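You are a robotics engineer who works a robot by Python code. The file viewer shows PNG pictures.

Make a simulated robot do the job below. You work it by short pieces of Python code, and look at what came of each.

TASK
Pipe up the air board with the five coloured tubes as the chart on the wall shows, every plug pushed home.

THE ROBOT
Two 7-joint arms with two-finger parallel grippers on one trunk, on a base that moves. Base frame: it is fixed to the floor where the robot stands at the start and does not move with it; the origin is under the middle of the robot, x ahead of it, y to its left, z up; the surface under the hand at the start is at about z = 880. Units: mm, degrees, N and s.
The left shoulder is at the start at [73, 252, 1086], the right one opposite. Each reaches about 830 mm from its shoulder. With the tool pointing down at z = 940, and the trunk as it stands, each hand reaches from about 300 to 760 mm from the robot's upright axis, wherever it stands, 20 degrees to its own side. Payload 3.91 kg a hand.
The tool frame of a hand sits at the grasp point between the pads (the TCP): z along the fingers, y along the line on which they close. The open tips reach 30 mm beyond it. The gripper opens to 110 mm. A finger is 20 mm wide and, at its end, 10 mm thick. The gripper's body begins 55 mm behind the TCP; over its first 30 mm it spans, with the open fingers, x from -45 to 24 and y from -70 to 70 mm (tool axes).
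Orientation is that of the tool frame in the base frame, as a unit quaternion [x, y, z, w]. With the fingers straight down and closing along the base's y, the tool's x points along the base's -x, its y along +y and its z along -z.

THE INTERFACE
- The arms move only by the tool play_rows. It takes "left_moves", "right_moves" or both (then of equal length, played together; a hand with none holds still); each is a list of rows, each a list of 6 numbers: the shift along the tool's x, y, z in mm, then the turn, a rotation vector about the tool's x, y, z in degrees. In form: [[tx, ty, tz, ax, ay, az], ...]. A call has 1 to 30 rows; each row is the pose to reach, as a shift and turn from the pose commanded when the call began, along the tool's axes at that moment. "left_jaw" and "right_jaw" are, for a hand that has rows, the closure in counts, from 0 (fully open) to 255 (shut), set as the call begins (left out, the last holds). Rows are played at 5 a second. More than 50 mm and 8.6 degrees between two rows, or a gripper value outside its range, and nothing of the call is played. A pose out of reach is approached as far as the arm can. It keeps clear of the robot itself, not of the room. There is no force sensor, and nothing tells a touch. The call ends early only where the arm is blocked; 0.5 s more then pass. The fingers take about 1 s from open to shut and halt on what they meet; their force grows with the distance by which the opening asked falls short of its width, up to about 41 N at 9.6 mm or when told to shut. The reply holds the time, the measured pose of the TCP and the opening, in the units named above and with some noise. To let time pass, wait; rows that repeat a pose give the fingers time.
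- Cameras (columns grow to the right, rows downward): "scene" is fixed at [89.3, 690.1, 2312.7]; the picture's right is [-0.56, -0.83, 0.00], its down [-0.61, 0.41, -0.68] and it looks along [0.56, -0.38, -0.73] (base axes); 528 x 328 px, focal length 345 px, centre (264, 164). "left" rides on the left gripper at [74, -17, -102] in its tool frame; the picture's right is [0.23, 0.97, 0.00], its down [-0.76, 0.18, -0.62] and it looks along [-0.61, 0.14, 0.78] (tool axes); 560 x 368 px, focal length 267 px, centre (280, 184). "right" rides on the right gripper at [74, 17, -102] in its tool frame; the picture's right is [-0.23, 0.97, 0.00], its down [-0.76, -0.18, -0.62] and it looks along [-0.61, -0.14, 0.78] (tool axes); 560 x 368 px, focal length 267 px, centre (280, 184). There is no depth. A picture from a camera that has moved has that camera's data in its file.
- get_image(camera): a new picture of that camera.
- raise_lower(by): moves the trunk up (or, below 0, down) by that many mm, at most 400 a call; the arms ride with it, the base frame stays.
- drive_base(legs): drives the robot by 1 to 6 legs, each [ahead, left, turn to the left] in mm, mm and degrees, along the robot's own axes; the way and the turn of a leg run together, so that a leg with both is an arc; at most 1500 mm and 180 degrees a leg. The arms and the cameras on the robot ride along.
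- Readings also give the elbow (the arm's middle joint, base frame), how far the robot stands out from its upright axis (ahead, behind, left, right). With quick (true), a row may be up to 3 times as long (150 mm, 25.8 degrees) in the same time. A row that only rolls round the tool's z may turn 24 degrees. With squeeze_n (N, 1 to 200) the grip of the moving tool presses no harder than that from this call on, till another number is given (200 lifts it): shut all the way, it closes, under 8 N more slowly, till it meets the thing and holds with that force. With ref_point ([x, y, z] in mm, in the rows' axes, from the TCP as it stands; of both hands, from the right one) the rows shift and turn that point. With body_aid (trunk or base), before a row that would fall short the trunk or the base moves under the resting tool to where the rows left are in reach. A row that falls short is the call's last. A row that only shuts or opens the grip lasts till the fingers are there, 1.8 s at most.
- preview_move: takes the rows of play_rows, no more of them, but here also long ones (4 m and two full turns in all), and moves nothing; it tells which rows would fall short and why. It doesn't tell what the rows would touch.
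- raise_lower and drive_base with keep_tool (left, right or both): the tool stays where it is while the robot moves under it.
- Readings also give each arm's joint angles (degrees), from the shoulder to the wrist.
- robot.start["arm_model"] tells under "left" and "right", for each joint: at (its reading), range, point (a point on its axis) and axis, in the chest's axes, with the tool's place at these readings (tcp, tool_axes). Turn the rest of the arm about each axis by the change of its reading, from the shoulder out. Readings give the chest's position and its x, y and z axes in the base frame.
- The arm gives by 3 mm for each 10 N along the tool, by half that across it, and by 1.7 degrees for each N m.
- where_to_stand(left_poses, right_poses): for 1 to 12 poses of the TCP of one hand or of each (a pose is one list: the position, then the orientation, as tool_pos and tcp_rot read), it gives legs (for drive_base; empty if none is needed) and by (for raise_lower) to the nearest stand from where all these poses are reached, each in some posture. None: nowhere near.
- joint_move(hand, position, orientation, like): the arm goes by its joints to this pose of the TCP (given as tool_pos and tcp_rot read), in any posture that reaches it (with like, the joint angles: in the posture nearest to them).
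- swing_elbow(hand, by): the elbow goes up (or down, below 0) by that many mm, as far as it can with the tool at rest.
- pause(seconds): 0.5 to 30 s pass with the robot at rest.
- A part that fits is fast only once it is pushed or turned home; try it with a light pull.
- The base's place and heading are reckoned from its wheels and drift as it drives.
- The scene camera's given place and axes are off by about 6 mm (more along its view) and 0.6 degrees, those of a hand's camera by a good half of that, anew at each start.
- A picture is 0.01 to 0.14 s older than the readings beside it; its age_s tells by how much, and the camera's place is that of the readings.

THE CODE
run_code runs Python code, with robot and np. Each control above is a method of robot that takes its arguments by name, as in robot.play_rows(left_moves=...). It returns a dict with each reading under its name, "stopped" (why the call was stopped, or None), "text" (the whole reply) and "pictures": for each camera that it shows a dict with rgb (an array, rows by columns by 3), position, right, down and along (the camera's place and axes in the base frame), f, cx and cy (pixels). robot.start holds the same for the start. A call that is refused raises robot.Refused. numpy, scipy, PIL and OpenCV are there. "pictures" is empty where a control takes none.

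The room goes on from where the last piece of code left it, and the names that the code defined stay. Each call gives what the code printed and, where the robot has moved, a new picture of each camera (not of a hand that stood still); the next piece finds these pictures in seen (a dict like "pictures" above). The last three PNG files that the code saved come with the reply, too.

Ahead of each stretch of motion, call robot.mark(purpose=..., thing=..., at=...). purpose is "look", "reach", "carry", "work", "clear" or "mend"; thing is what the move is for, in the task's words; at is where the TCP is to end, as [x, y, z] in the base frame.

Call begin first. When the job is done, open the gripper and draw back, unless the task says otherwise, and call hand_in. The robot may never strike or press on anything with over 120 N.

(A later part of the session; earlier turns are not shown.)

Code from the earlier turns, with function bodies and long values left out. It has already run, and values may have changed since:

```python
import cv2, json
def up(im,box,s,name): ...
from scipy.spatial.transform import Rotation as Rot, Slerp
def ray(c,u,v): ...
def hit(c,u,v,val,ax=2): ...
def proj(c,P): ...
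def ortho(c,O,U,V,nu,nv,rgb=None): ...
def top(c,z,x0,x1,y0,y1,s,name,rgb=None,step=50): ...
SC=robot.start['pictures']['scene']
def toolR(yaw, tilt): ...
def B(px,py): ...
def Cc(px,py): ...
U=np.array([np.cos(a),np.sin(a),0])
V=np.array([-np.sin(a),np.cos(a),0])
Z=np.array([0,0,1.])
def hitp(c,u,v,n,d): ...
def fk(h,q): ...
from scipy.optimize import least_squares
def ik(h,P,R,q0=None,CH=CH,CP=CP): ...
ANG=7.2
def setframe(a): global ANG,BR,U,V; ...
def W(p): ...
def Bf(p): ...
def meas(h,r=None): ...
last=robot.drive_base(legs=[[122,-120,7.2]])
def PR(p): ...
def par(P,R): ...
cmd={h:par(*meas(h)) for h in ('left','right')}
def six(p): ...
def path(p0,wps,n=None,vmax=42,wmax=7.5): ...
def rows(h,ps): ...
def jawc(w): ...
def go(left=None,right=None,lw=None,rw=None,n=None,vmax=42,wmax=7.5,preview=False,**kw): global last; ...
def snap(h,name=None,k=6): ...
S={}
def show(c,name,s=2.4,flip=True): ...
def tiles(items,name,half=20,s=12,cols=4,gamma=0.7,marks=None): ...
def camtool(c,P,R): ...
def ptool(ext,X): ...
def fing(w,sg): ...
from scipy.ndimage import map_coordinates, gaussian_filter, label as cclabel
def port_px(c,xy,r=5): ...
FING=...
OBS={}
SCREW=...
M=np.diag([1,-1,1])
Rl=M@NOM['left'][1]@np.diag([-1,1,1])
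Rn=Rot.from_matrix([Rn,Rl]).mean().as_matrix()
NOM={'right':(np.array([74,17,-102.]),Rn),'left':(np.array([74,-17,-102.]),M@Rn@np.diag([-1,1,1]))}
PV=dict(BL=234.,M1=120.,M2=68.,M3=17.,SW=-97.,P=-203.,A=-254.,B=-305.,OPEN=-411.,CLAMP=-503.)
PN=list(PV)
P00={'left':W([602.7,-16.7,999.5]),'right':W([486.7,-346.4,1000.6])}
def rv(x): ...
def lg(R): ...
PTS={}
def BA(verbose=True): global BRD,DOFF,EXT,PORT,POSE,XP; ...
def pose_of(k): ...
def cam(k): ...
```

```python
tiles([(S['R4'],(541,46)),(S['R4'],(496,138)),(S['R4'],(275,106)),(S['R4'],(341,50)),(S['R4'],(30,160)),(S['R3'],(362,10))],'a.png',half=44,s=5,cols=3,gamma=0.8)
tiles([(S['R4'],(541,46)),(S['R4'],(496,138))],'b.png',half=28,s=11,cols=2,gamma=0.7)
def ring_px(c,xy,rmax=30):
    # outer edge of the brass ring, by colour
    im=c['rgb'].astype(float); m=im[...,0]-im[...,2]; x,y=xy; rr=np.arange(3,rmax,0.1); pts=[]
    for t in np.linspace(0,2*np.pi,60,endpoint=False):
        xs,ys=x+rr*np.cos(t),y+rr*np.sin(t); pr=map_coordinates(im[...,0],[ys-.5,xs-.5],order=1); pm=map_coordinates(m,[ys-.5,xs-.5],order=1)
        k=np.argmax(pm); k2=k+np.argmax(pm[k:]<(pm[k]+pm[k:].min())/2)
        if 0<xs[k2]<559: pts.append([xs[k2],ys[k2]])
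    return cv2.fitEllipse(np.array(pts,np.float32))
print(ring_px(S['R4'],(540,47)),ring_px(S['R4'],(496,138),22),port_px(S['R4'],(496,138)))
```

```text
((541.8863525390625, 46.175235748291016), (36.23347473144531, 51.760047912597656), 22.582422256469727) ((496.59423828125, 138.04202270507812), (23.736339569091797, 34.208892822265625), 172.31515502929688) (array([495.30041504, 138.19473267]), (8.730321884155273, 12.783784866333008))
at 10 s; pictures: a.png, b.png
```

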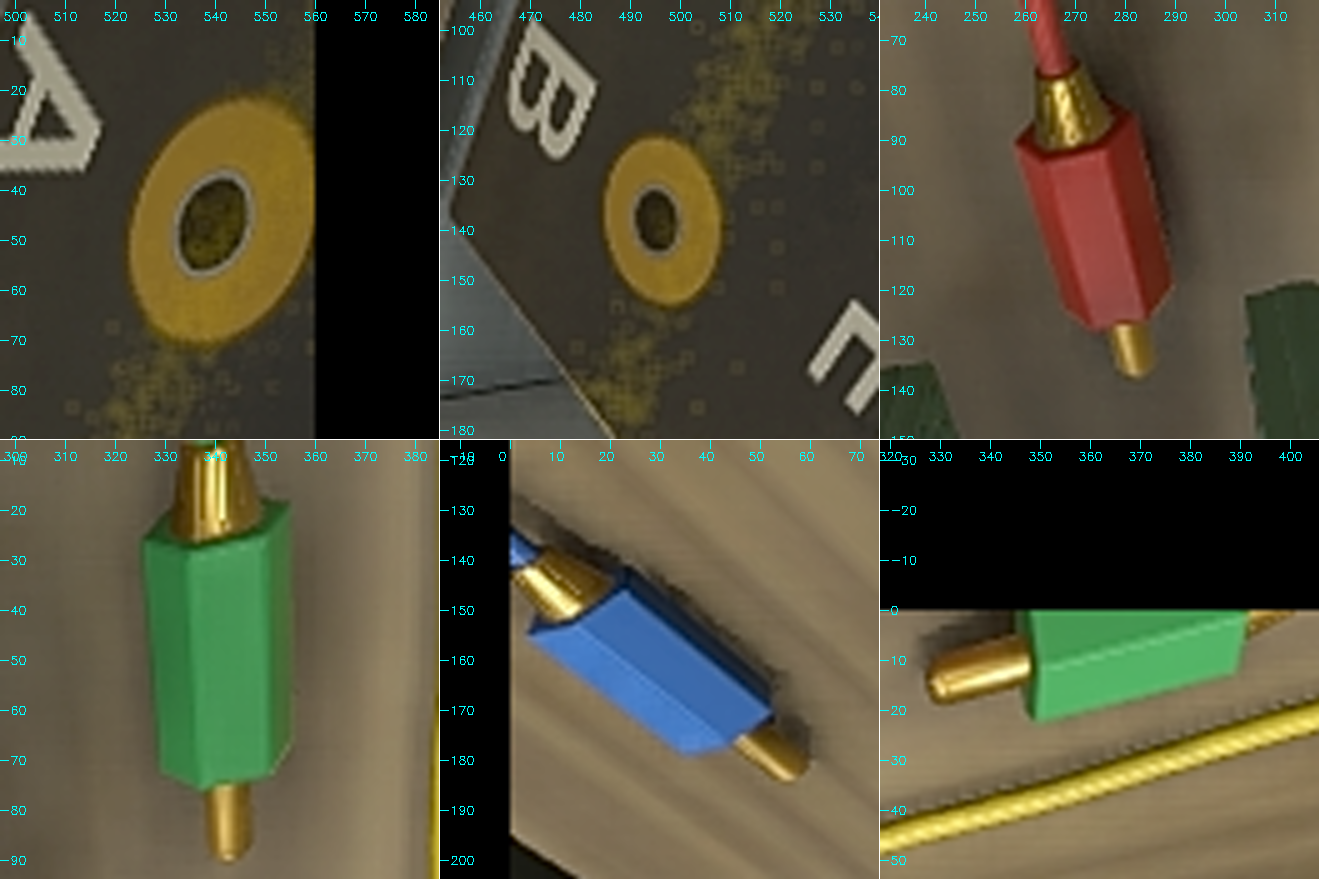

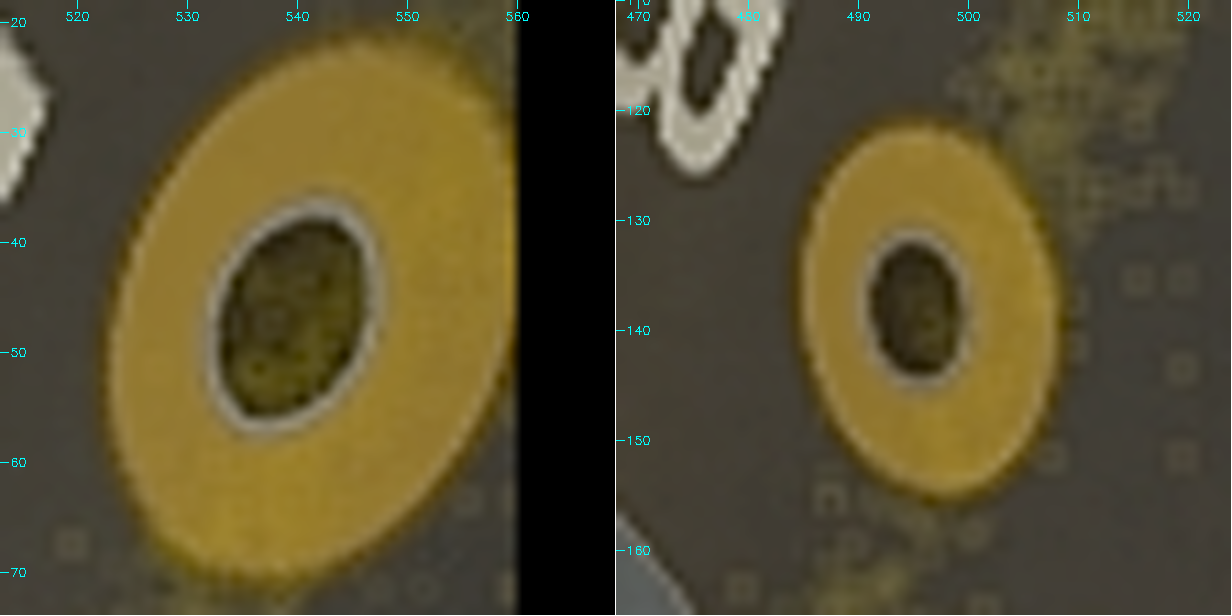

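```python
OBS['R4']=dict(A=np.array([540.1,46.9]),B=np.array([495.3,138.1])); BA()
SH=dict(R=8.5,L=28.,rn=3.,ln=14.,r1=5.,r2=3.,lf=10.)
def plugR(yaw,pitch=0,roll=0): return Rot.from_euler('ZYX',[yaw+ANG,-pitch,roll],degrees=True).as_matrix()
def plug_samples(o,sh):
    # o: camera in plug frame. returns list of (kind,param) samples that are visible
    out=[]; a=np.radians(np.arange(6)*60.); am=a+np.radians(30); ap=sh['R']*np.cos(np.radians(30))
    vis=[(o[1]*np.cos(t)+o[2]*np.sin(t))>ap for t in am]
    for i in range(6):
        if vis[i] or vis[i-1]:
            for t in np.linspace(-.42,.42,10): out.append((0,a[i],t))
        for e in (-1,1):
            if vis[i] or o[0]*e>sh['L']/2:
                for t in (.25,.5,.75): out.append((1,a[i],t,e))
    ph=np.arctan2(o[2],o[1])
    for sg in (-1,1):
        for t in np.linspace(.15,.75,5): out.append((2,ph+sg*np.pi/2,t))
        for t in np.linspace(.2,.85,4): out.append((3,ph+sg*np.pi/2,t))
    for d in (-.4,0,.4): out.append((4,(ph if o[0]<sh['L']/2+sh['ln'] else ph+np.pi)+d))
    return out
def samp_pt(s,sh):
    cs=lambda t:np.array([0,np.cos(t),np.sin(t)]); X=np.array([1.,0,0])
    if s[0]==0: return sh['R']*cs(s[1])+X*s[2]*sh['L'],X
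    if s[0]==1:
        a,b=cs(s[1]),cs(s[1]+np.pi/3); return sh['R']*(a+(b-a)*s[2])+X*s[3]*sh['L']/2,b-a
    if s[0]==2: return sh['rn']*cs(s[1])+X*(sh['L']/2+s[2]*sh['ln']),X
    if s[0]==3: return (sh['r1']+(sh['r2']-sh['r1'])*s[2])*cs(s[1])-X*(sh['L']/2+s[2]*sh['lf']),(sh['r2']-sh['r1'])/sh['lf']*cs(s[1])-X
    if s[0]==4: return .55*sh['rn']*cs(s[1])+X*(sh['L']/2+sh['ln']),cs(s[1]+np.pi/2)
def occl(p,o,sh):
    d=(o-p)/np.linalg.norm(o-p); q=p+np.arange(.8,25,.5)[:,None]*d; r=np.hypot(q[:,1],q[:,2]); x=q[:,0]; L=sh['L']/2
    return np.any(((abs(x)<L-.2)&(r<sh['R']*.85))|((x>L)&(x<L+sh['ln'])&(r<sh['rn']*.85))|((x<-L)&(x>-L-sh['lf'])&(r<.95*(sh['r1']+(sh['r2']-sh['r1'])*(-L-x)/sh['lf']))))
def hand_occ(k,Pw):
    c=S[k]; 
    if 'h' not in c: return False
    P,R=pose_of(k); p=R.T@(Pw-P); o=EXT[c['h']][0]; q=p+np.linspace(0.004,1,300)[:,None]*(o-p); w=c['w']/2+.8; ay=abs(q[:,1])
    th=np.where(q[:,2]>12,10,16)
    return np.any(((abs(q[:,0])<10.3)&(ay>w)&(ay<w+th)&(q[:,2]<30.5)&(q[:,2]>-56))|((q[:,0]<24.5)&(q[:,2]<-54)&(ay<70)))
def edge_find(im,p,n,rng):
    ts=np.arange(-rng-1,rng+1.01,.25); tg=np.array([-n[1],n[0]]); pr=0
    for o in (-.7,0,.7):
        xy=p+ts[:,None]*n+o*tg; pr=pr+np.stack([map_coordinates(im[...,ch],[xy[:,1]-.5,xy[:,0]-.5],order=1,mode='nearest') for ch in range(3)],1)
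    g=np.linalg.norm(pr[6:]-pr[:-6],axis=1)/3; t=ts[3:-3]; gw=g*np.exp(-.5*(t/(rng*1.0))**2); k=gw.argmax()
    while 0<k<len(g)-1 and max(g[k-1],g[k+1])>g[k]: k+=1 if g[k+1]>g[k-1] else -1
    if k in(0,len(g)-1) or g[k]<7: return None
    return t[k]+.25*.5*(g[k-1]-g[k+1])/(g[k-1]-2*g[k]+g[k+1]-1e-9)
def fit_edges(items,x0,model,prior=None,rngs=(4,3,2,1.5,1.5),name=None,half=44,s=7):
    # items: shot names; model(x)-> list of (centre,R) per item, shape
    x=np.array(x0,float); cams=[cam(k) for k in items]; ims=[gaussian_filter(c['rgb'].astype(float),(.5,.5,0)) for c in cams]
    for rng in rngs:
        ps,sh=model(x); data=[]
        for k,c,im,(C,R) in zip(items,cams,ims,ps):
            o=R.T@(c['position']-C); dl=[]
            for sm in plug_samples(o,sh):
                p,t=samp_pt(sm,sh)
                if occl(p,o,sh) or hand_occ(k,C+R@p): continue
                a,b=proj(c,[C+R@p,C+R@(p+.1*t)]); d=(b-a)/np.linalg.norm(b-a); n=np.array([-d[1],d[0]])
                if not(2<a[0]<558 and 2<a[1]<366): continue
                e=edge_find(im,a,n,rng)
                if e is not None: dl.append((sm,a+e*n,n))
            data.append(dl)
        def f(x):
            ps,sh=model(x); r=[]
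            for c,(C,R),dl in zip(cams,ps,data):
                if not dl: continue
                a=proj(c,C+np.array([samp_pt(d[0],sh)[0] for d in dl])@R.T); e=((a-[d[1] for d in dl])*[d[2] for d in dl]).sum(1)/(.3*rng)
                r.append(np.sign(e)*np.sqrt(np.log1p(e**2)))
            if prior: r.append(prior(x))
            return np.concatenate(r)
        so=least_squares(f,x); x=so.x
    if name:
        ps,sh=model(x); it=[];mk=[]
        for c,(C,R),dl in zip(cams,ps,data):
            it.append((c,proj(c,C))); mk.append([proj(c,C+R@samp_pt(d[0],sh)[0]) for d in dl]+[proj(c,[C+R[:,0]*(sh['L']/2+sh['ln']),C+R[:,0]*(sh['L']/2+sh['ln']+5)])])
        tiles(it,name,half=half,s=s,cols=min(len(it),3) if len(it)!=4 else 2,marks=mk,gamma=.8)
    return x,round(2*so.cost/len(so.fun),2),[len(d) for d in data]
def tri(obs):
    A=np.zeros((3,3));b=np.zeros(3)
    for k,p in obs:
        o,d=ray(cam(k),*p); Mx=np.eye(3)-np.outer(d,d); A+=Mx; b+=Mx@o
    return Bf(np.linalg.solve(A,b))
g=tri([('R3',(327.5,14.3)),('R4',(342.6,89.5))]); print(g)
zt=g[2]
gc=Bf(hit(cam('R4'),341,47,zt)); bc=Bf(hit(cam('R4'),28,162,zt)); rc=Bf(hit(cam('R4'),273.5,104,zt)); print(gc,bc,rc,Bf(hit(cam('R4'),281.7,136,zt)),Bf(hit(cam('R4'),57,182,zt)))
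```

```text
chi2/n 0.63 extL [-0.82 -3.15  2.61  0.15 -0.14  0.29] extR [ 1.01  2.84 -2.6   0.13 -0.12 -0.25] sd [0.58 0.35 0.61 0.1  0.16 0.1 ]
D [-0.23 -0.21  0.36  0.02  0.05 -0.07  0.41  0.48 -0.35  0.07  0.11  0.09] fing [  9.6  -9.6  30.    1.   23.8  25.4  46.  -64. ]
board [771.05 929.44  -0.16] [0.83 0.84 0.12] {'BL': np.float64(226.7), 'M1': np.float64(116.8), 'M2': np.float64(66.9), 'M3': np.float64(17.1), 'SW': np.float64(-92.7), 'P': np.float64(-203.0), 'A': np.float64(-253.1), 'B': np.float64(-303.2), 'OPEN': np.float64(-408.2), 'CLAMP': np.float64(-498.4)}
{'fleft': 0.92, 'sleft': 0.36, 'fright': 1.2, 'sright': 0.29, 'L2': 0.03, 'R3': 0.05, 'R4': 0.06}
[ 694.52441094 -278.70187238  886.64169831]
[ 694.95918461 -252.23700892  886.64169831] [ 451.77538741 -282.43101975  886.64169831] [ 649.20880221 -278.50267876  886.64169831] [ 648.83751525 -305.80200982  886.64169831] [ 454.24360096 -307.06275025  886.64169831]
at 10 s; pictures: none, as the robot has not moved
```

```python
keys=list(SH)
def model(x):
    sh=dict(zip(keys,x[:7])); z=x[7]
    g=(W([x[8],x[9],z]),plugR(x[10])); b=(W([x[11],x[12],z]),plugR(x[13])); r=(W([x[14],x[15],z]),plugR(x[16]))
    b1=(W([x[17],x[18],z]),plugR(x[19]))
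    return [g,g,b,b1,r],sh
x,c2,n=fit_edges(['R3','R4','R4','R1','R4'],[8,26,3,13,5,3,10,887,695,-252,-91,452,-282,-85,649,-278,-90,453,-281,-85],model,name='a.png',half=44,s=5)
print(x.round(2),c2,n)
```

```text
[ 7.87000000e+00  2.59500000e+01  6.40000000e-01  1.37100000e+01 -4.07541159e+12  4.28467533e+12 -5.14964746e+12  8.86380000e+02  6.94990000e+02
 -2.52450000e+02 -9.07900000e+01  4.53960000e+02 -2.81610000e+02 -9.02700000e+01  6.49570000e+02 -2.79730000e+02 -9.07800000e+01  4.54890000e+02
 -2.81310000e+02 -8.86700000e+01] 0.48 [43, 76, 72, 77, 72]
at 10 s; pictures: a.png
```

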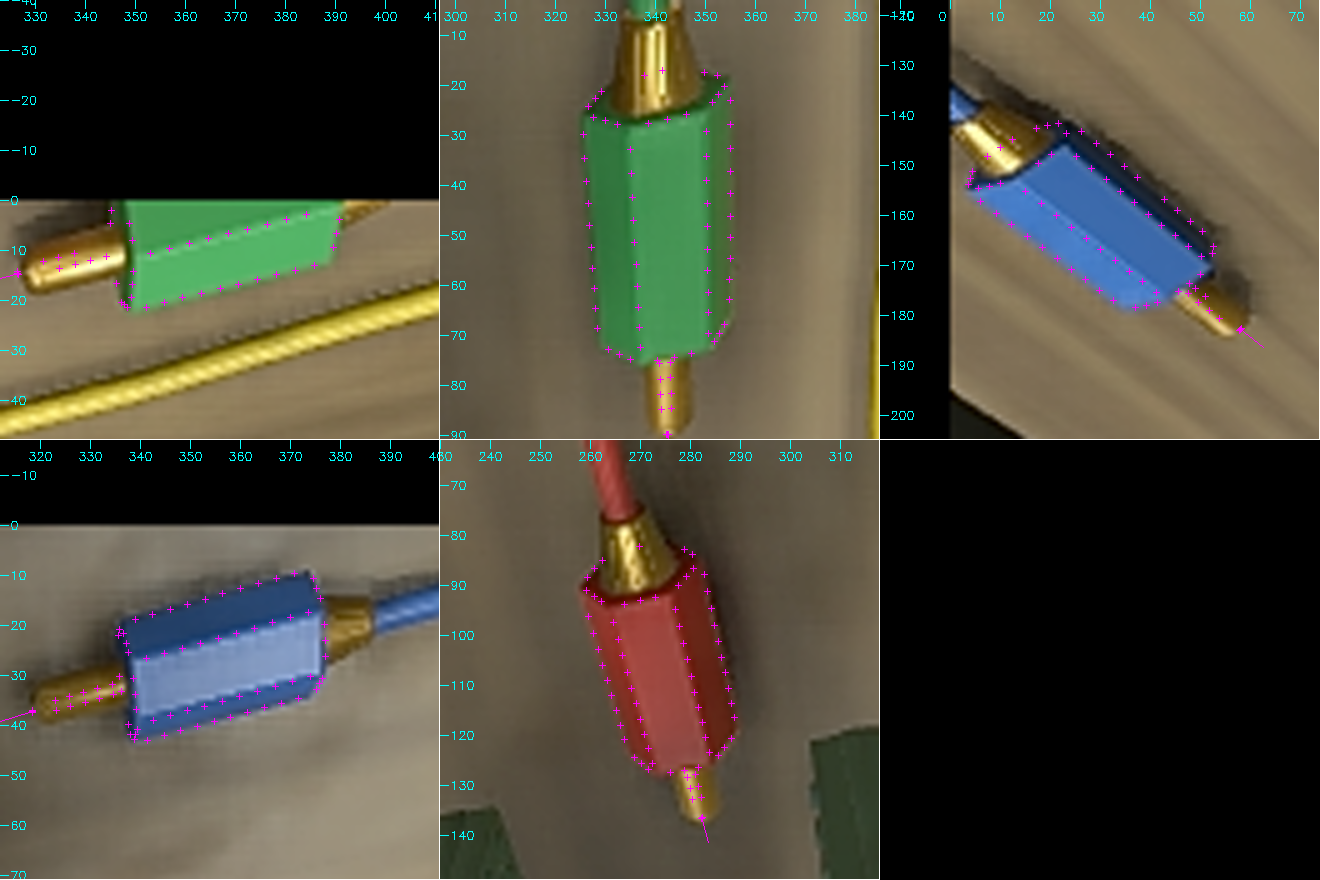

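```python
SH=dict(R=7.95,L=26.,rn=2.7,ln=13.,r1=5.,r2=3.,lf=8.)
ZP=886.8
def tocmd(h,p):
    P,R=PR(six(p)); d,Rd=DOFF[h]
    q=par(P00[h]+Rd.T@(P-d-P00[h]),Rd.T@R); q[3]+=360*np.round((p[3]-q[3])/360); return q
def fit_table(k,u,v,yaw,name='a.png',free_z=False):
    m=lambda x:([(W([x[0],x[1],x[3]]),plugR(x[2],0,x[4]))],SH)
    x,c2,n=fit_edges([k],[u,v,yaw,ZP,0],m,prior=lambda x:np.array([(x[3]-ZP)/(3 if free_z else .05),x[4]/3]),name=name,s=9)
    print('plug',x.round(2),c2,n); return x
def grasp_pose(x,tilt=10,c=1.5,back=1.5):
    t=np.radians(tilt); z=ZP-7+c+30*np.cos(t)+10*np.sin(t); off=(z-ZP)*np.tan(t)+back; a=np.radians(x[2])
    return np.array([x[0]-off*np.cos(a),x[1]-off*np.sin(a),z,x[2],tilt,0])
def grip(h,w=0,**kw):
    global last
    last=robot.play_rows(**{h+'_moves':[[0]*6],h+'_jaw':jawc(w)},**kw)
    print(h,'w',last[h+'_width'],'err',(par(*meas(h))-cmd[h]).round(2),last['stopped'],'t',last['time_s'])
x=fit_table('R4',649.6,-279.7,-90.8)
gp=grasp_pose(x); print(gp)
go(right=[tocmd('right',gp)],rw=28,n=4)
snap('right','R5')
x=fit_table('R5',*x[:3],name='b.png',free_z=True)
P,R=pose_of('R5'); print(R.T@(W([x[0],x[1],x[3]])-P))
```

```text
plug [ 649.71 -279.47  -89.86  886.79    1.28] 0.43 [75]
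[ 649.69176716 -273.42092372  912.58071437  -89.86106832   10.            0.        ]
right 4 rows; at [ 649.6 -273.   911.5  -89.8   10.1    0.3] err [ 0.11  1.27 -1.62  0.11  0.02  0.22] w 28.1 q [123.2, 27.7, -90.9, 93.6, 87.7, -99.2, 155.2] t 11.5
plug [ 648.99 -280.44  -90.03  885.33   -1.91] 0.78 [74]
[-2.43892956 -0.75876765 27.61286461]
at 11 s; pictures: scene, right, a.png, b.png
```

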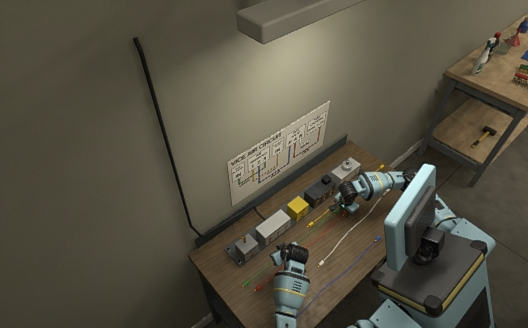

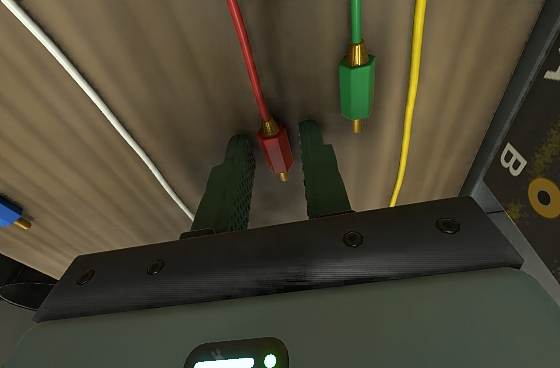

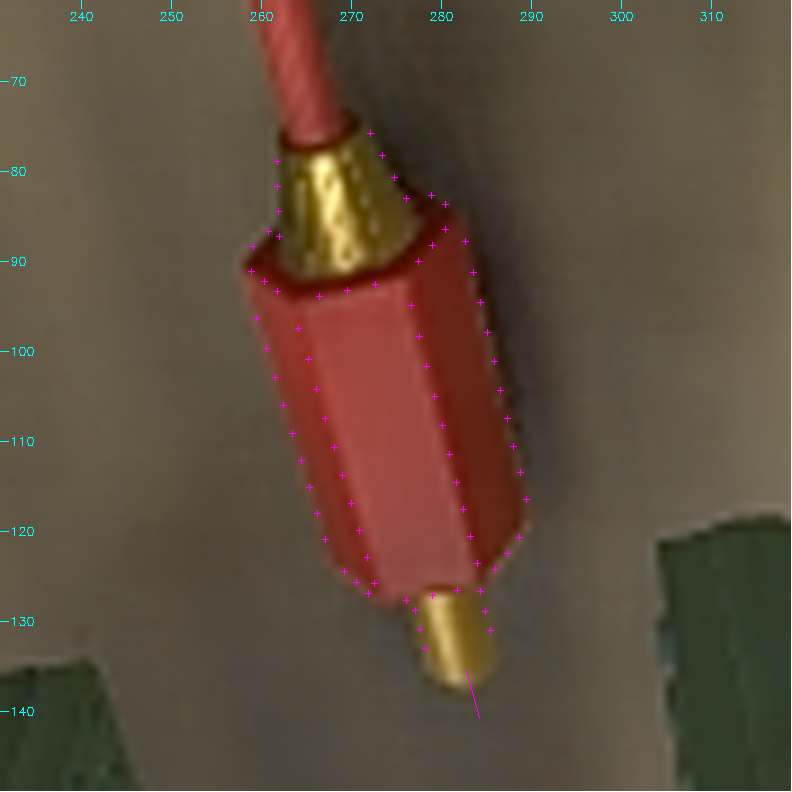

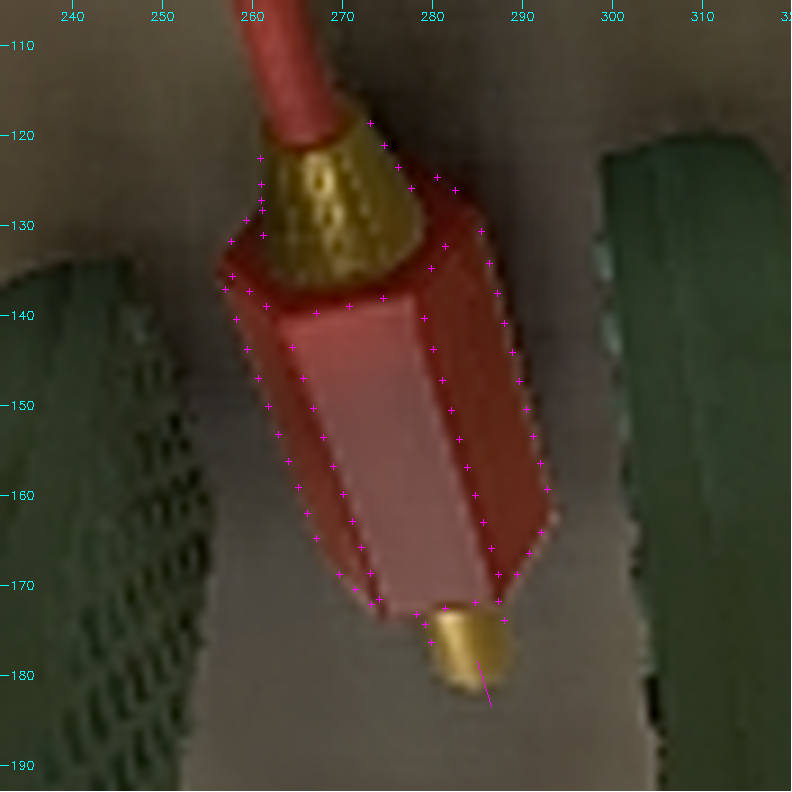

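```python
grip('right')
snap('right','R6')
def fit_hand(k,x0=None,name='b.png',tilt=10,zs=.6,z0=None):
    # x: plug centre in tool frame, pitch (nose up), yaw, roll relative to the level-plug grip
    P,R=pose_of(k); Rt=PR([0,0,0,0,tilt])[1]; R0=Rt.T@plugR(0)
    x0=np.array([-1.5,0,26.4,0,0,0.]) if x0 is None else np.array(x0,float); z0=x0[2] if z0 is None else z0
    def rel(x): return R0@Rot.from_euler('ZYX',[x[4],-x[3],x[5]],degrees=True).as_matrix()
    m=lambda x:([(P+R@x[:3],R@rel(x))],SH)
    x,c2,n=fit_edges([k],x0,m,prior=lambda x:np.array([x[1]/1.,(x[2]-z0)/zs,x[3]/3,x[4]/1.5,(x[5]-x0[5])/15]),name=name,s=10)
    tip=x[:3]+rel(x)[:,0]*(SH['L']/2+SH['ln']); print('in hand',x.round(2),c2,n,'tip',tip.round(2)); return x,rel(x)
xh,Rh=fit_hand('R6')
```

```text
right w 14.5 err [ 0.21  1.26 -1.62  0.11  0.02  0.22] None t 12.0
in hand [-2.02 -0.3  26.68  0.62 -0.84  0.98] 0.75 [54] tip [-27.67  -0.69  30.92]
at 12 s; pictures: scene, right, b.png
```

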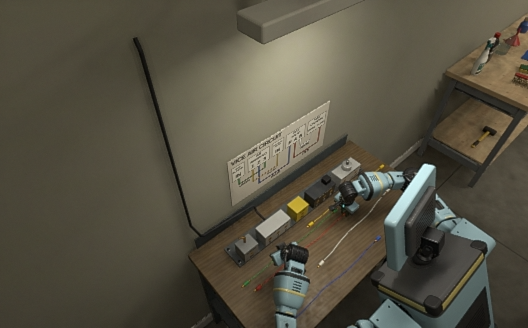

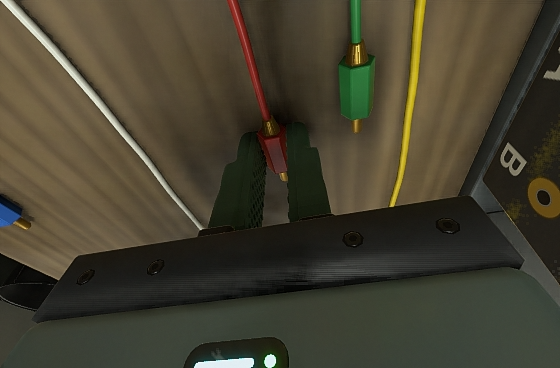

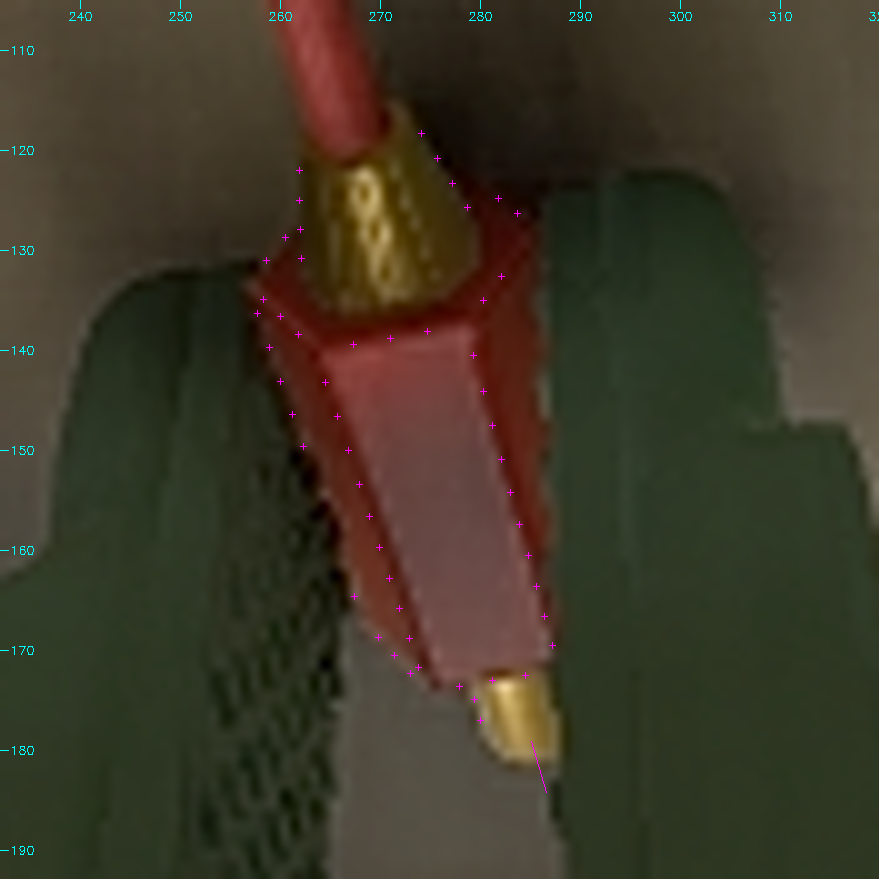

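```python
def ins_pose(port,xh,Rh,gap,tilt=10,dv=0,dz=0):
    # TCP pose that puts the stem tip `gap` mm in front of the port
    yw=BRD[2]; P,R=PR([0,0,0,yw,tilt]); tip=xh[:3]+Rh[:,0]*(SH['L']/2+SH['ln'])
    T=PORT[port]-plugR(yw)[:,0]*gap+V*dv+Z*dz
    return np.r_[Bf(T-R@tip),yw,tilt,0]
pre=ins_pose('CLAMP',xh,Rh,14); print(pre)
robot.mark(purpose='carry',thing='red tube to vice cylinder CLAMP',at=list(W(pre[:3])))
go(right=[[650,-300,940,-88,10],[655,-470,957,-65,10],[672,-585,960,-28,10],[700,-545,958,-5,10],tocmd('right',pre)],vmax=36)
snap('right','R7'); show(S['R7'],'a.png'); snap('scene','S2'); top(S['S2'],886,380,900,-650,550,1.1,'b.png')
```

```text
[ 723.3818381  -497.57157622  955.08801507   -0.16414462   10.            0.        ]
right 20 rows; at [ 723.  -497.5  954.1   -0.3   10.    -0. ] err [ 0.3   0.91 -1.99 -0.03 -0.1   0.05] w 14.5 q [125.5, 52.7, -88.1, 83.1, 87.1, -87.5, 30.7] t 16.5
at 16 s; pictures: scene, right, a.png, b.png
```

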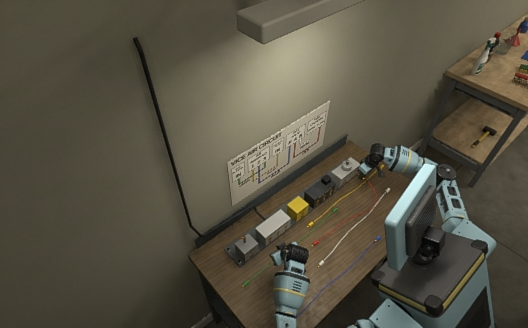

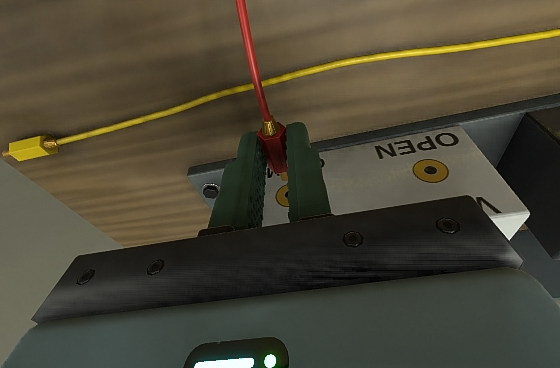

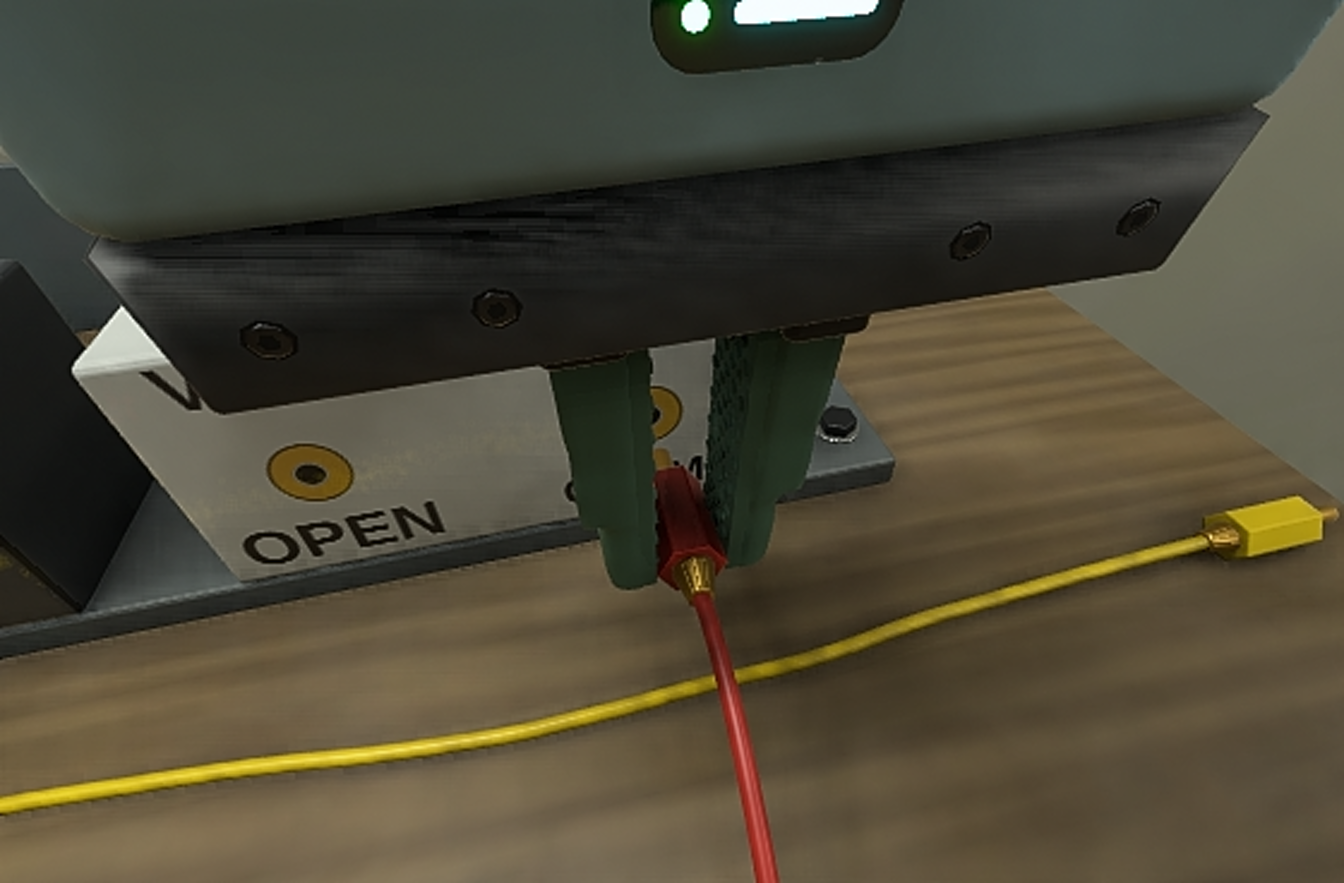

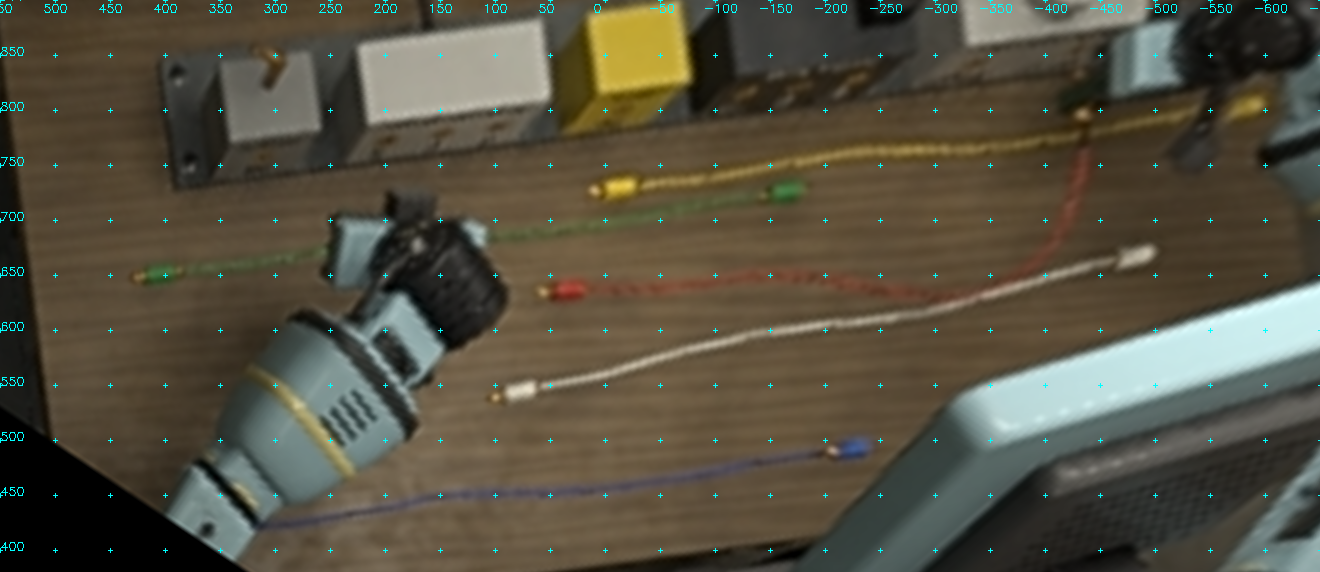

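```python
RO,RI=10.,3.6
def plug_occ(c,plug,Pw):
    if plug is None: return False
    C,R=plug; o=R.T@(c['position']-C); p=R.T@(Pw-C); d=(o-p)/np.linalg.norm(o-p); q=p+np.arange(0,120,.5)[:,None]*d; r=np.hypot(q[:,1],q[:,2]); x=q[:,0]
    return np.any(((abs(x)<14)&(r<9))|((abs(x)<27.5)&(r<4)))
def see_ports(k,names,plug=None,name='c.png',rng0=5):
    c=cam(k); im=gaussian_filter(c['rgb'].astype(float),(.5,.5,0)); it=[];mk=[]; OBS.setdefault(k,{})
    for nme in names:
        C=PORT[nme].copy(); pc=proj(c,C)
        if not(8<pc[0]<552 and 8<pc[1]<360): continue
        x=np.zeros(3); th=np.linspace(0,2*np.pi,48,endpoint=False); D=np.outer(np.cos(th),V)+np.outer(np.sin(th),Z); T=np.outer(-np.sin(th),V)+np.outer(np.cos(th),Z)
        pts=lambda x:C+x[0]*V+x[1]*Z+(RO+x[2])*D
        # coarse: best overlap of the ring with brass colour
        f3=c['rgb'].astype(float); br=(f3[...,0]-f3[...,2])/(f3.sum(2)+20); br=np.where(f3[...,1]<f3[...,0]*.92,br,0)
        def sc(a,b):
            q=proj(c,np.vstack([C+a*V+b*Z+r*D for r in(6,8.5,12.)])); v=map_coordinates(br,[q[:,1]-.5,q[:,0]-.5],order=1); return v[:96].mean()-v[96:].mean()
        if rng0>3:
            gr=[(a,b) for a in np.arange(-rng0,rng0+.1,.5) for b in np.arange(-rng0,rng0+.1,.5)]; x[:2]=gr[np.argmax([sc(*g) for g in gr])]
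        for rng in (3,2,1.5,1.2):
            Pp=pts(x); dl=[]
            for i in range(48):
                if any(hand_occ(k,Pp[i]+e*V) for e in(-1,1)) or plug_occ(c,plug,Pp[i]): continue
                a,b=proj(c,[Pp[i],Pp[i]+.1*T[i]]); d=(b-a)/np.linalg.norm(b-a); n=np.array([-d[1],d[0]])
                if not(2<a[0]<558 and 2<a[1]<366): continue
                e=edge_find(im,a,n,rng)
                if e is not None: dl.append((i,a+e*n,n))
            if len(dl)<12: break
            ii=[d[0] for d in dl]
            so=least_squares(lambda x:np.r_[((proj(c,pts(x)[ii])-[d[1] for d in dl])*[d[2] for d in dl]).sum(1),x[2]/(.05 if len(dl)<38 else .5)],x,loss='soft_l1',f_scale=.3); x=so.x
        if len(dl)<12: print(nme,'hidden'); continue
        p=proj(c,C+x[0]*V+x[1]*Z); OBS[k][nme]=p; print(nme,p.round(2),'dv,dz,dr',x.round(2),len(dl),'rms',np.sqrt(np.mean(so.fun**2)).round(2))
        it.append((c,p)); mk.append(list(proj(c,pts(x)[ii]))+[p])
    if it and name: tiles(it,name,half=28,s=7,cols=min(3,len(it)),marks=mk,gamma=.7)
def plug_w(k,xh,Rh):
    P,R=pose_of(k); return P+R@xh[:3],R@Rh
xh2,Rh2=fit_hand('R7',xh,z0=26.5)
see_ports('R7',['OPEN','CLAMP'],plug_w('R7',xh2,Rh2))
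```

```text
in hand [-1.95 -0.37 26.52 -0.71 -1.59 -3.06] 0.44 [53] tip [-27.49  -1.09  31.35]
OPEN [430.28 170.55] dv,dz,dr [-0.11  1.14  0.18] 48 rms 0.13
CLAMP [289.75 194.87] dv,dz,dr [0.05 1.38 0.  ] 21 rms 0.15
at 16 s; pictures: b.png, c.png
```

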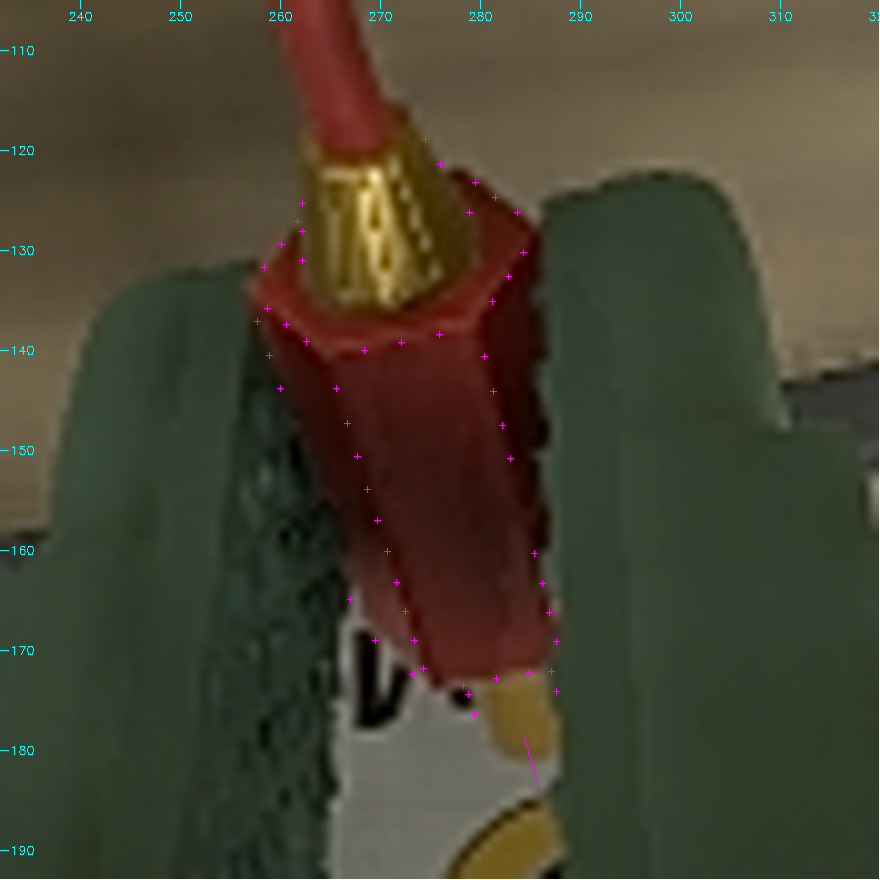

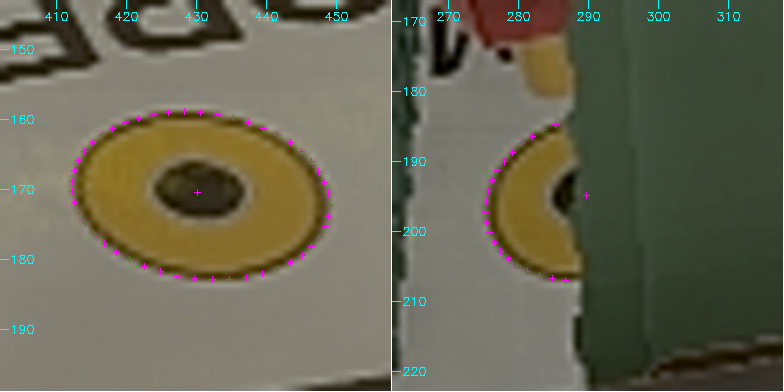

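```python
import inspect
RO=10.15
SP=np.array([110,50,50,110,110,50,50,105,90.])
def BA(verbose=True):
    global EXT,PORT,POSE,DOFF,BRD,XP,XBA
    ks=[k for k in S if 'h' in S[k]]; ko=[k for k in ks if OBS.get(k)]
    x0=np.r_[np.zeros(24),[10,-10,30,0],[24,25,46,-64],[771,929,0],[PV[n] for n in PN],np.zeros(6*len(ko))]
    pre={k:(PR(S[k]['m']),PR(S[k]['cmd']),(lambda c,n:(lambda R:(np.array(c['position'])-R@n[0],R))(Rot.from_matrix(np.array([c['right'],c['down'],c['along']]).T@n[1].T).as_matrix()))(S[k],NOM[S[k]['h']])) for k in ks}
    def un(x):
        ext={h:(NOM[h][0]+x[6*i:6*i+3],rv(x[6*i+3:6*i+6])@NOM[h][1]) for i,h in enumerate(('left','right'))}
        D={h:(x[12+6*i:15+6*i],rv(x[15+6*i:18+6*i])) for i,h in enumerate(('left','right'))}
        u0,z0,sl=x[32:35]; port={n:W([u0-np.radians(sl)*(x[35+i]+130),x[35+i],z0]) for i,n in enumerate(PN)}
        pose={k:(pre[k][0][0]+x[45+6*i:48+6*i],rv(x[48+6*i:51+6*i])@pre[k][0][1]) for i,k in enumerate(ko)}
        return ext,D,port,pose
    def sk(R): return np.degrees(np.array([R[2,1]-R[1,2],R[0,2]-R[2,0],R[1,0]-R[0,1]])/2)
    def f(x,det=False):
        ext,D,port,pose=un(x); r=[x[0:3]/3,x[3:6]/.35,x[6:9]/3,x[9:12]/.35,x[12:15]/1.2,x[15:18]/.25,x[18:21]/1.2,x[21:24]/.25,(x[24:28]-[10,-10,30,0])/.5,(-np.diff(x[35:45])-SP)/.15]; dd={}
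        for h in ext:
            F=np.array(FING[h]); X=np.c_[np.where(F[:,2]==0,x[24],x[25]),F[:,1]*(F[:,0]/2+x[27]),np.full(len(F),x[26])]
            e=ptool(ext[h],X)-F[:,3:]; r.append(e.ravel()/.6); dd['f'+h]=e
            X=np.array([[x[28],y,x[31]] for y in (-x[30],-x[29],x[29],x[30])]); e=ptool(ext[h],X)-SCREW[h]; r.append(e.ravel()/.6); dd['s'+h]=e
        r.append([(x[28]-24)/3])
        for k in ks:
            h=S[k]['h']; m,cm,cc=pre[k]; cm=(P00[h]+D[h][1]@(cm[0]-P00[h])+D[h][0],D[h][1]@cm[1]); free=not S[k].get('contact')
            if k in pose:
                P,R=pose[k]
                r+=[(P-m[0])/.5,sk(R@m[1].T)/.15,(P-cc[0])/.9,sk(R@cc[1].T)/.25]
                if free: r+=[(P-cm[0])/.7,sk(R@cm[1].T)/.15]
                e=ptool(ext[h],(np.array([port[n] for n in OBS[k]])-P)@R)-np.array(list(OBS[k].values())); dd[k]=e
                r.append(e.ravel()/.2)
            elif free: r+=[(m[0]-cm[0])/.9,sk(m[1]@cm[1].T)/.2]
        return dd if det else np.concatenate(r)
    s=least_squares(f,x0,method='lm'); x=s.x; XBA=x
    EXT,DOFF,PORT,POSE=un(x); BRD=x[32:35]; sd=np.sqrt(np.diag(np.linalg.inv(s.jac.T@s.jac)))
    if verbose:
        print('chi2/n',round(2*s.cost/(len(s.fun)-len(x)),2),'extL',x[:6].round(2),'extR',x[6:12].round(2),'D',x[12:24].round(2))
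        print('board',x[32:35].round(2),sd[32:35].round(2),'v',x[35:45].round(1),'worst px',max((round(float(np.abs(v).max()),2),k) for k,v in f(x,True).items() if k in S))
BA()
def offs(k,port,xh,Rh):
    C,R=plug_w(k,xh,Rh); tip=C+R[:,0]*26; return plugR(BRD[2]).T@(PORT[port]-tip)
xh2,Rh2=fit_hand('R7',xh,z0=26.5,name=None)
print('port - tip (u,v,z)',offs('R7','CLAMP',xh,Rh),offs('R7','CLAMP',xh2,Rh2), par(*pose_of('R7')))
x=fit_table('R4',649.6,-279.7,-90.8,name=None); x=fit_table('R5',649.6,-279.7,-90.8,name=None)
P,R=pose_of('R5'); print(R.T@(W([x[0],x[1],x[3]])-P),par(P,R))
g=tri([('R3',(327.5,14.3)),('R4',(342.6,89.5))]); print(g)
```

```text
chi2/n 0.55 extL [-0.81 -3.07  2.72  0.17 -0.16  0.31] extR [ 0.95  2.82 -2.47  0.11 -0.11 -0.22] D [-0.4  -0.23  0.5   0.    0.05 -0.09  0.29  0.67 -0.98  0.08  0.06  0.06]
board [771.01 929.62  -0.17] [0.38 0.64 0.07] v [ 226.6  116.7   66.7   16.8  -93.2 -203.2 -253.2 -303.2 -408.2 -498.3] worst px (0.11, 'R7')
in hand [-1.93 -0.37 26.55 -0.74 -1.61 -3.01] 0.44 [53] tip [-27.47  -1.1   31.39]
port - tip (u,v,z) [14.45771917  0.04228532  1.41494997] [14.57816285  0.45285357  1.91394797] [ 722.84509838 -497.43339639  953.85387402   -0.27904587    9.99371562    0.00549727]
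plug [ 649.95 -279.46  -89.9   886.79    1.46] 0.44 [75]
plug [ 649.42 -279.05  -89.57  886.8    -2.59] 0.79 [72]
[-1.43069225 -0.34707666 25.68976468] [ 649.67350461 -273.15807021  911.84323514  -89.87025138   10.04919708    0.19250597]
[ 694.69897094 -278.75065394  886.66706858]
at 16 s; pictures: none, as the robot has not moved
```

```python
def push(h,d,over=3.,**kw):
    # d: port - tip in board axes
    global last
    a=np.radians(BRD[2]); ax=np.array([np.cos(a),np.sin(a),0,0,0,0]); lat=np.array([0,d[1],d[2],0,0,0]); g=d[0]
    ss=[g*.25,g*.6,g-1.5,g+2,g+6,g+10,g+13,g+13+over*.6,g+13+over]; ls=[.7,1,1,1,1,1,1,1,1]
    ps=[cmd[h]+s*ax+l*lat for s,l in zip(ss,ls)]
    last=robot.play_rows(**{h+'_moves':rows(h,ps)},**kw); cmd[h]=ps[-1].copy(); m=par(*meas(h))
    print(h,'at',m.round(1),'err',(m-cmd[h]).round(2),'w',last[h+'_width'],last['stopped'],'t',last['time_s'])
robot.mark(purpose='work',thing='red plug into CLAMP port',at=list(W([751,-497.5,955.2])))
push('right',[14.5,0.1,1.3])
snap('right','R8')['contact']=True
tiles([(S['R7'],(280,160)),(S['R8'],(280,160))],'a.png',half=50,s=7,cols=2,gamma=.6)
see_ports('R8',['OPEN'])
```

```text
right at [ 751.1 -498.1  955.    -0.2    9.1    0. ] err [-2.14  0.38 -2.39  0.08 -1.02  0.1 ] w 14.5 None t 18.5
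OPEN [439.2  135.41] dv,dz,dr [-0.41 -0.13 -0.01] 48 rms 0.14
at 19 s; pictures: scene, right, a.png, c.png
```

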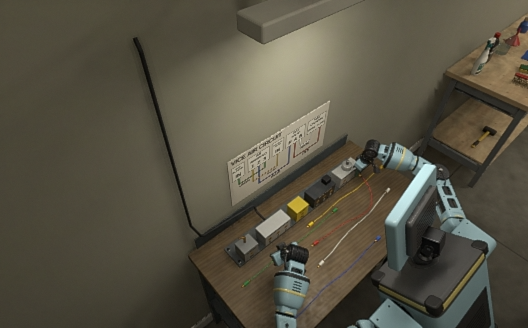

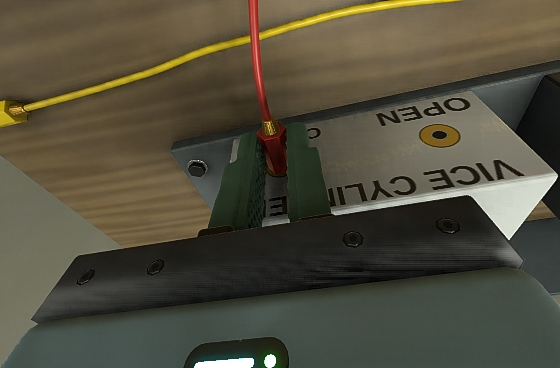

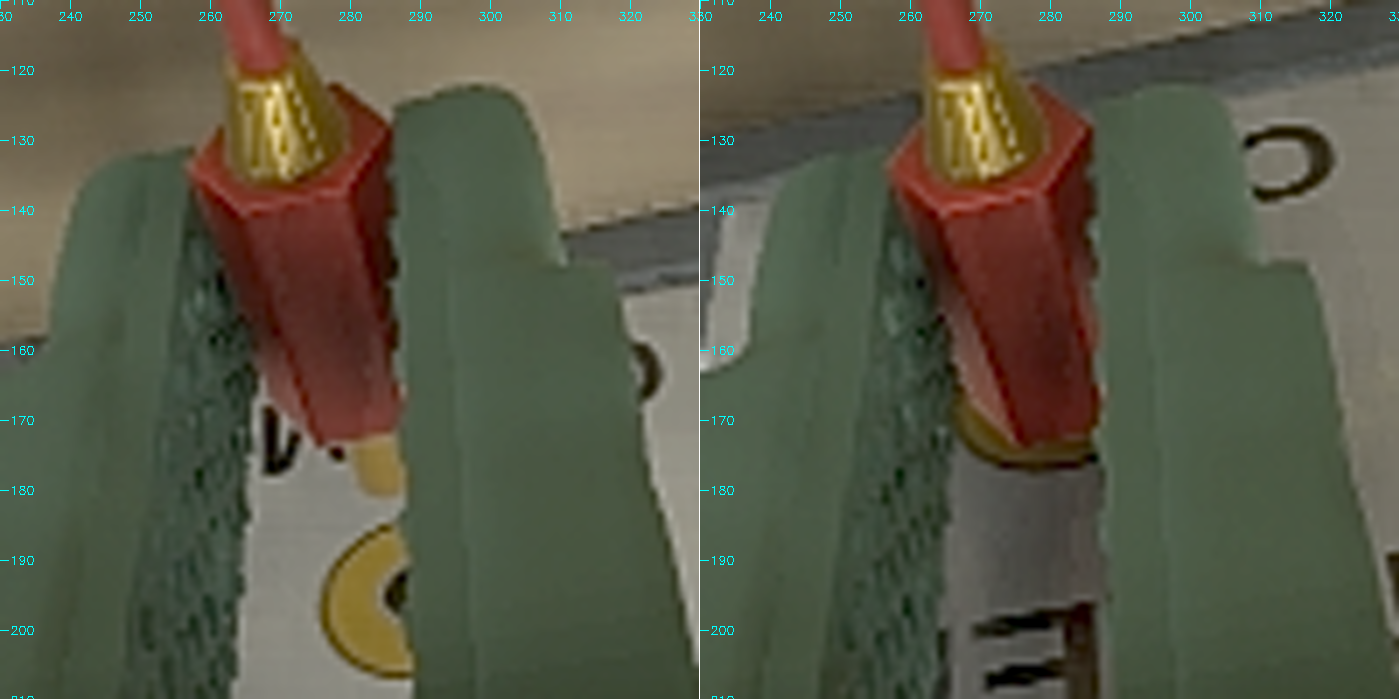

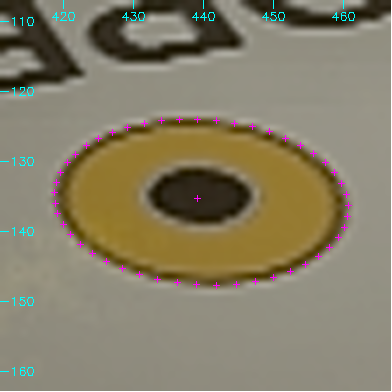

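```python
def seat(k,port,xh,Rh):
    C,R=plug_w(k,xh,Rh); return plugR(BRD[2]).T@(PORT[port]-(C+R[:,0]*13))
BA(False); print('seat gap',seat('R8','CLAMP',xh,Rh))
robot.mark(purpose='work',thing='light pull on red plug',at=list(W([748,-497.5,955.2])))
go(right=[cmd['right']-[5,0,0,0,0,0]],n=2)
snap('right','R9')['contact']=True
tiles([(S['R8'],(280,160)),(S['R9'],(280,160))],'a.png',half=50,s=7,cols=2,gamma=.6)
see_ports('R9',['OPEN'],name=None); BA(False); print('seat gap',seat('R9','CLAMP',xh,Rh))
```

```text
seat gap [-0.51825234 -0.12371171  0.67694141]
right 2 rows; at [ 750.6 -498.1  954.5   -0.2   10.     0.1] err [ 2.35  0.34 -2.89  0.09 -0.09  0.16] w 14.5 q [125.0, 48.2, -87.3, 74.7, 86.7, -87.5, 26.6] t 19.3
OPEN [439.3  135.57] dv,dz,dr [-0.25 -0.26 -0.  ] 48 rms 0.13
seat gap [-0.2432024   0.08195517  0.50426017]
at 19 s; pictures: scene, a.png
```

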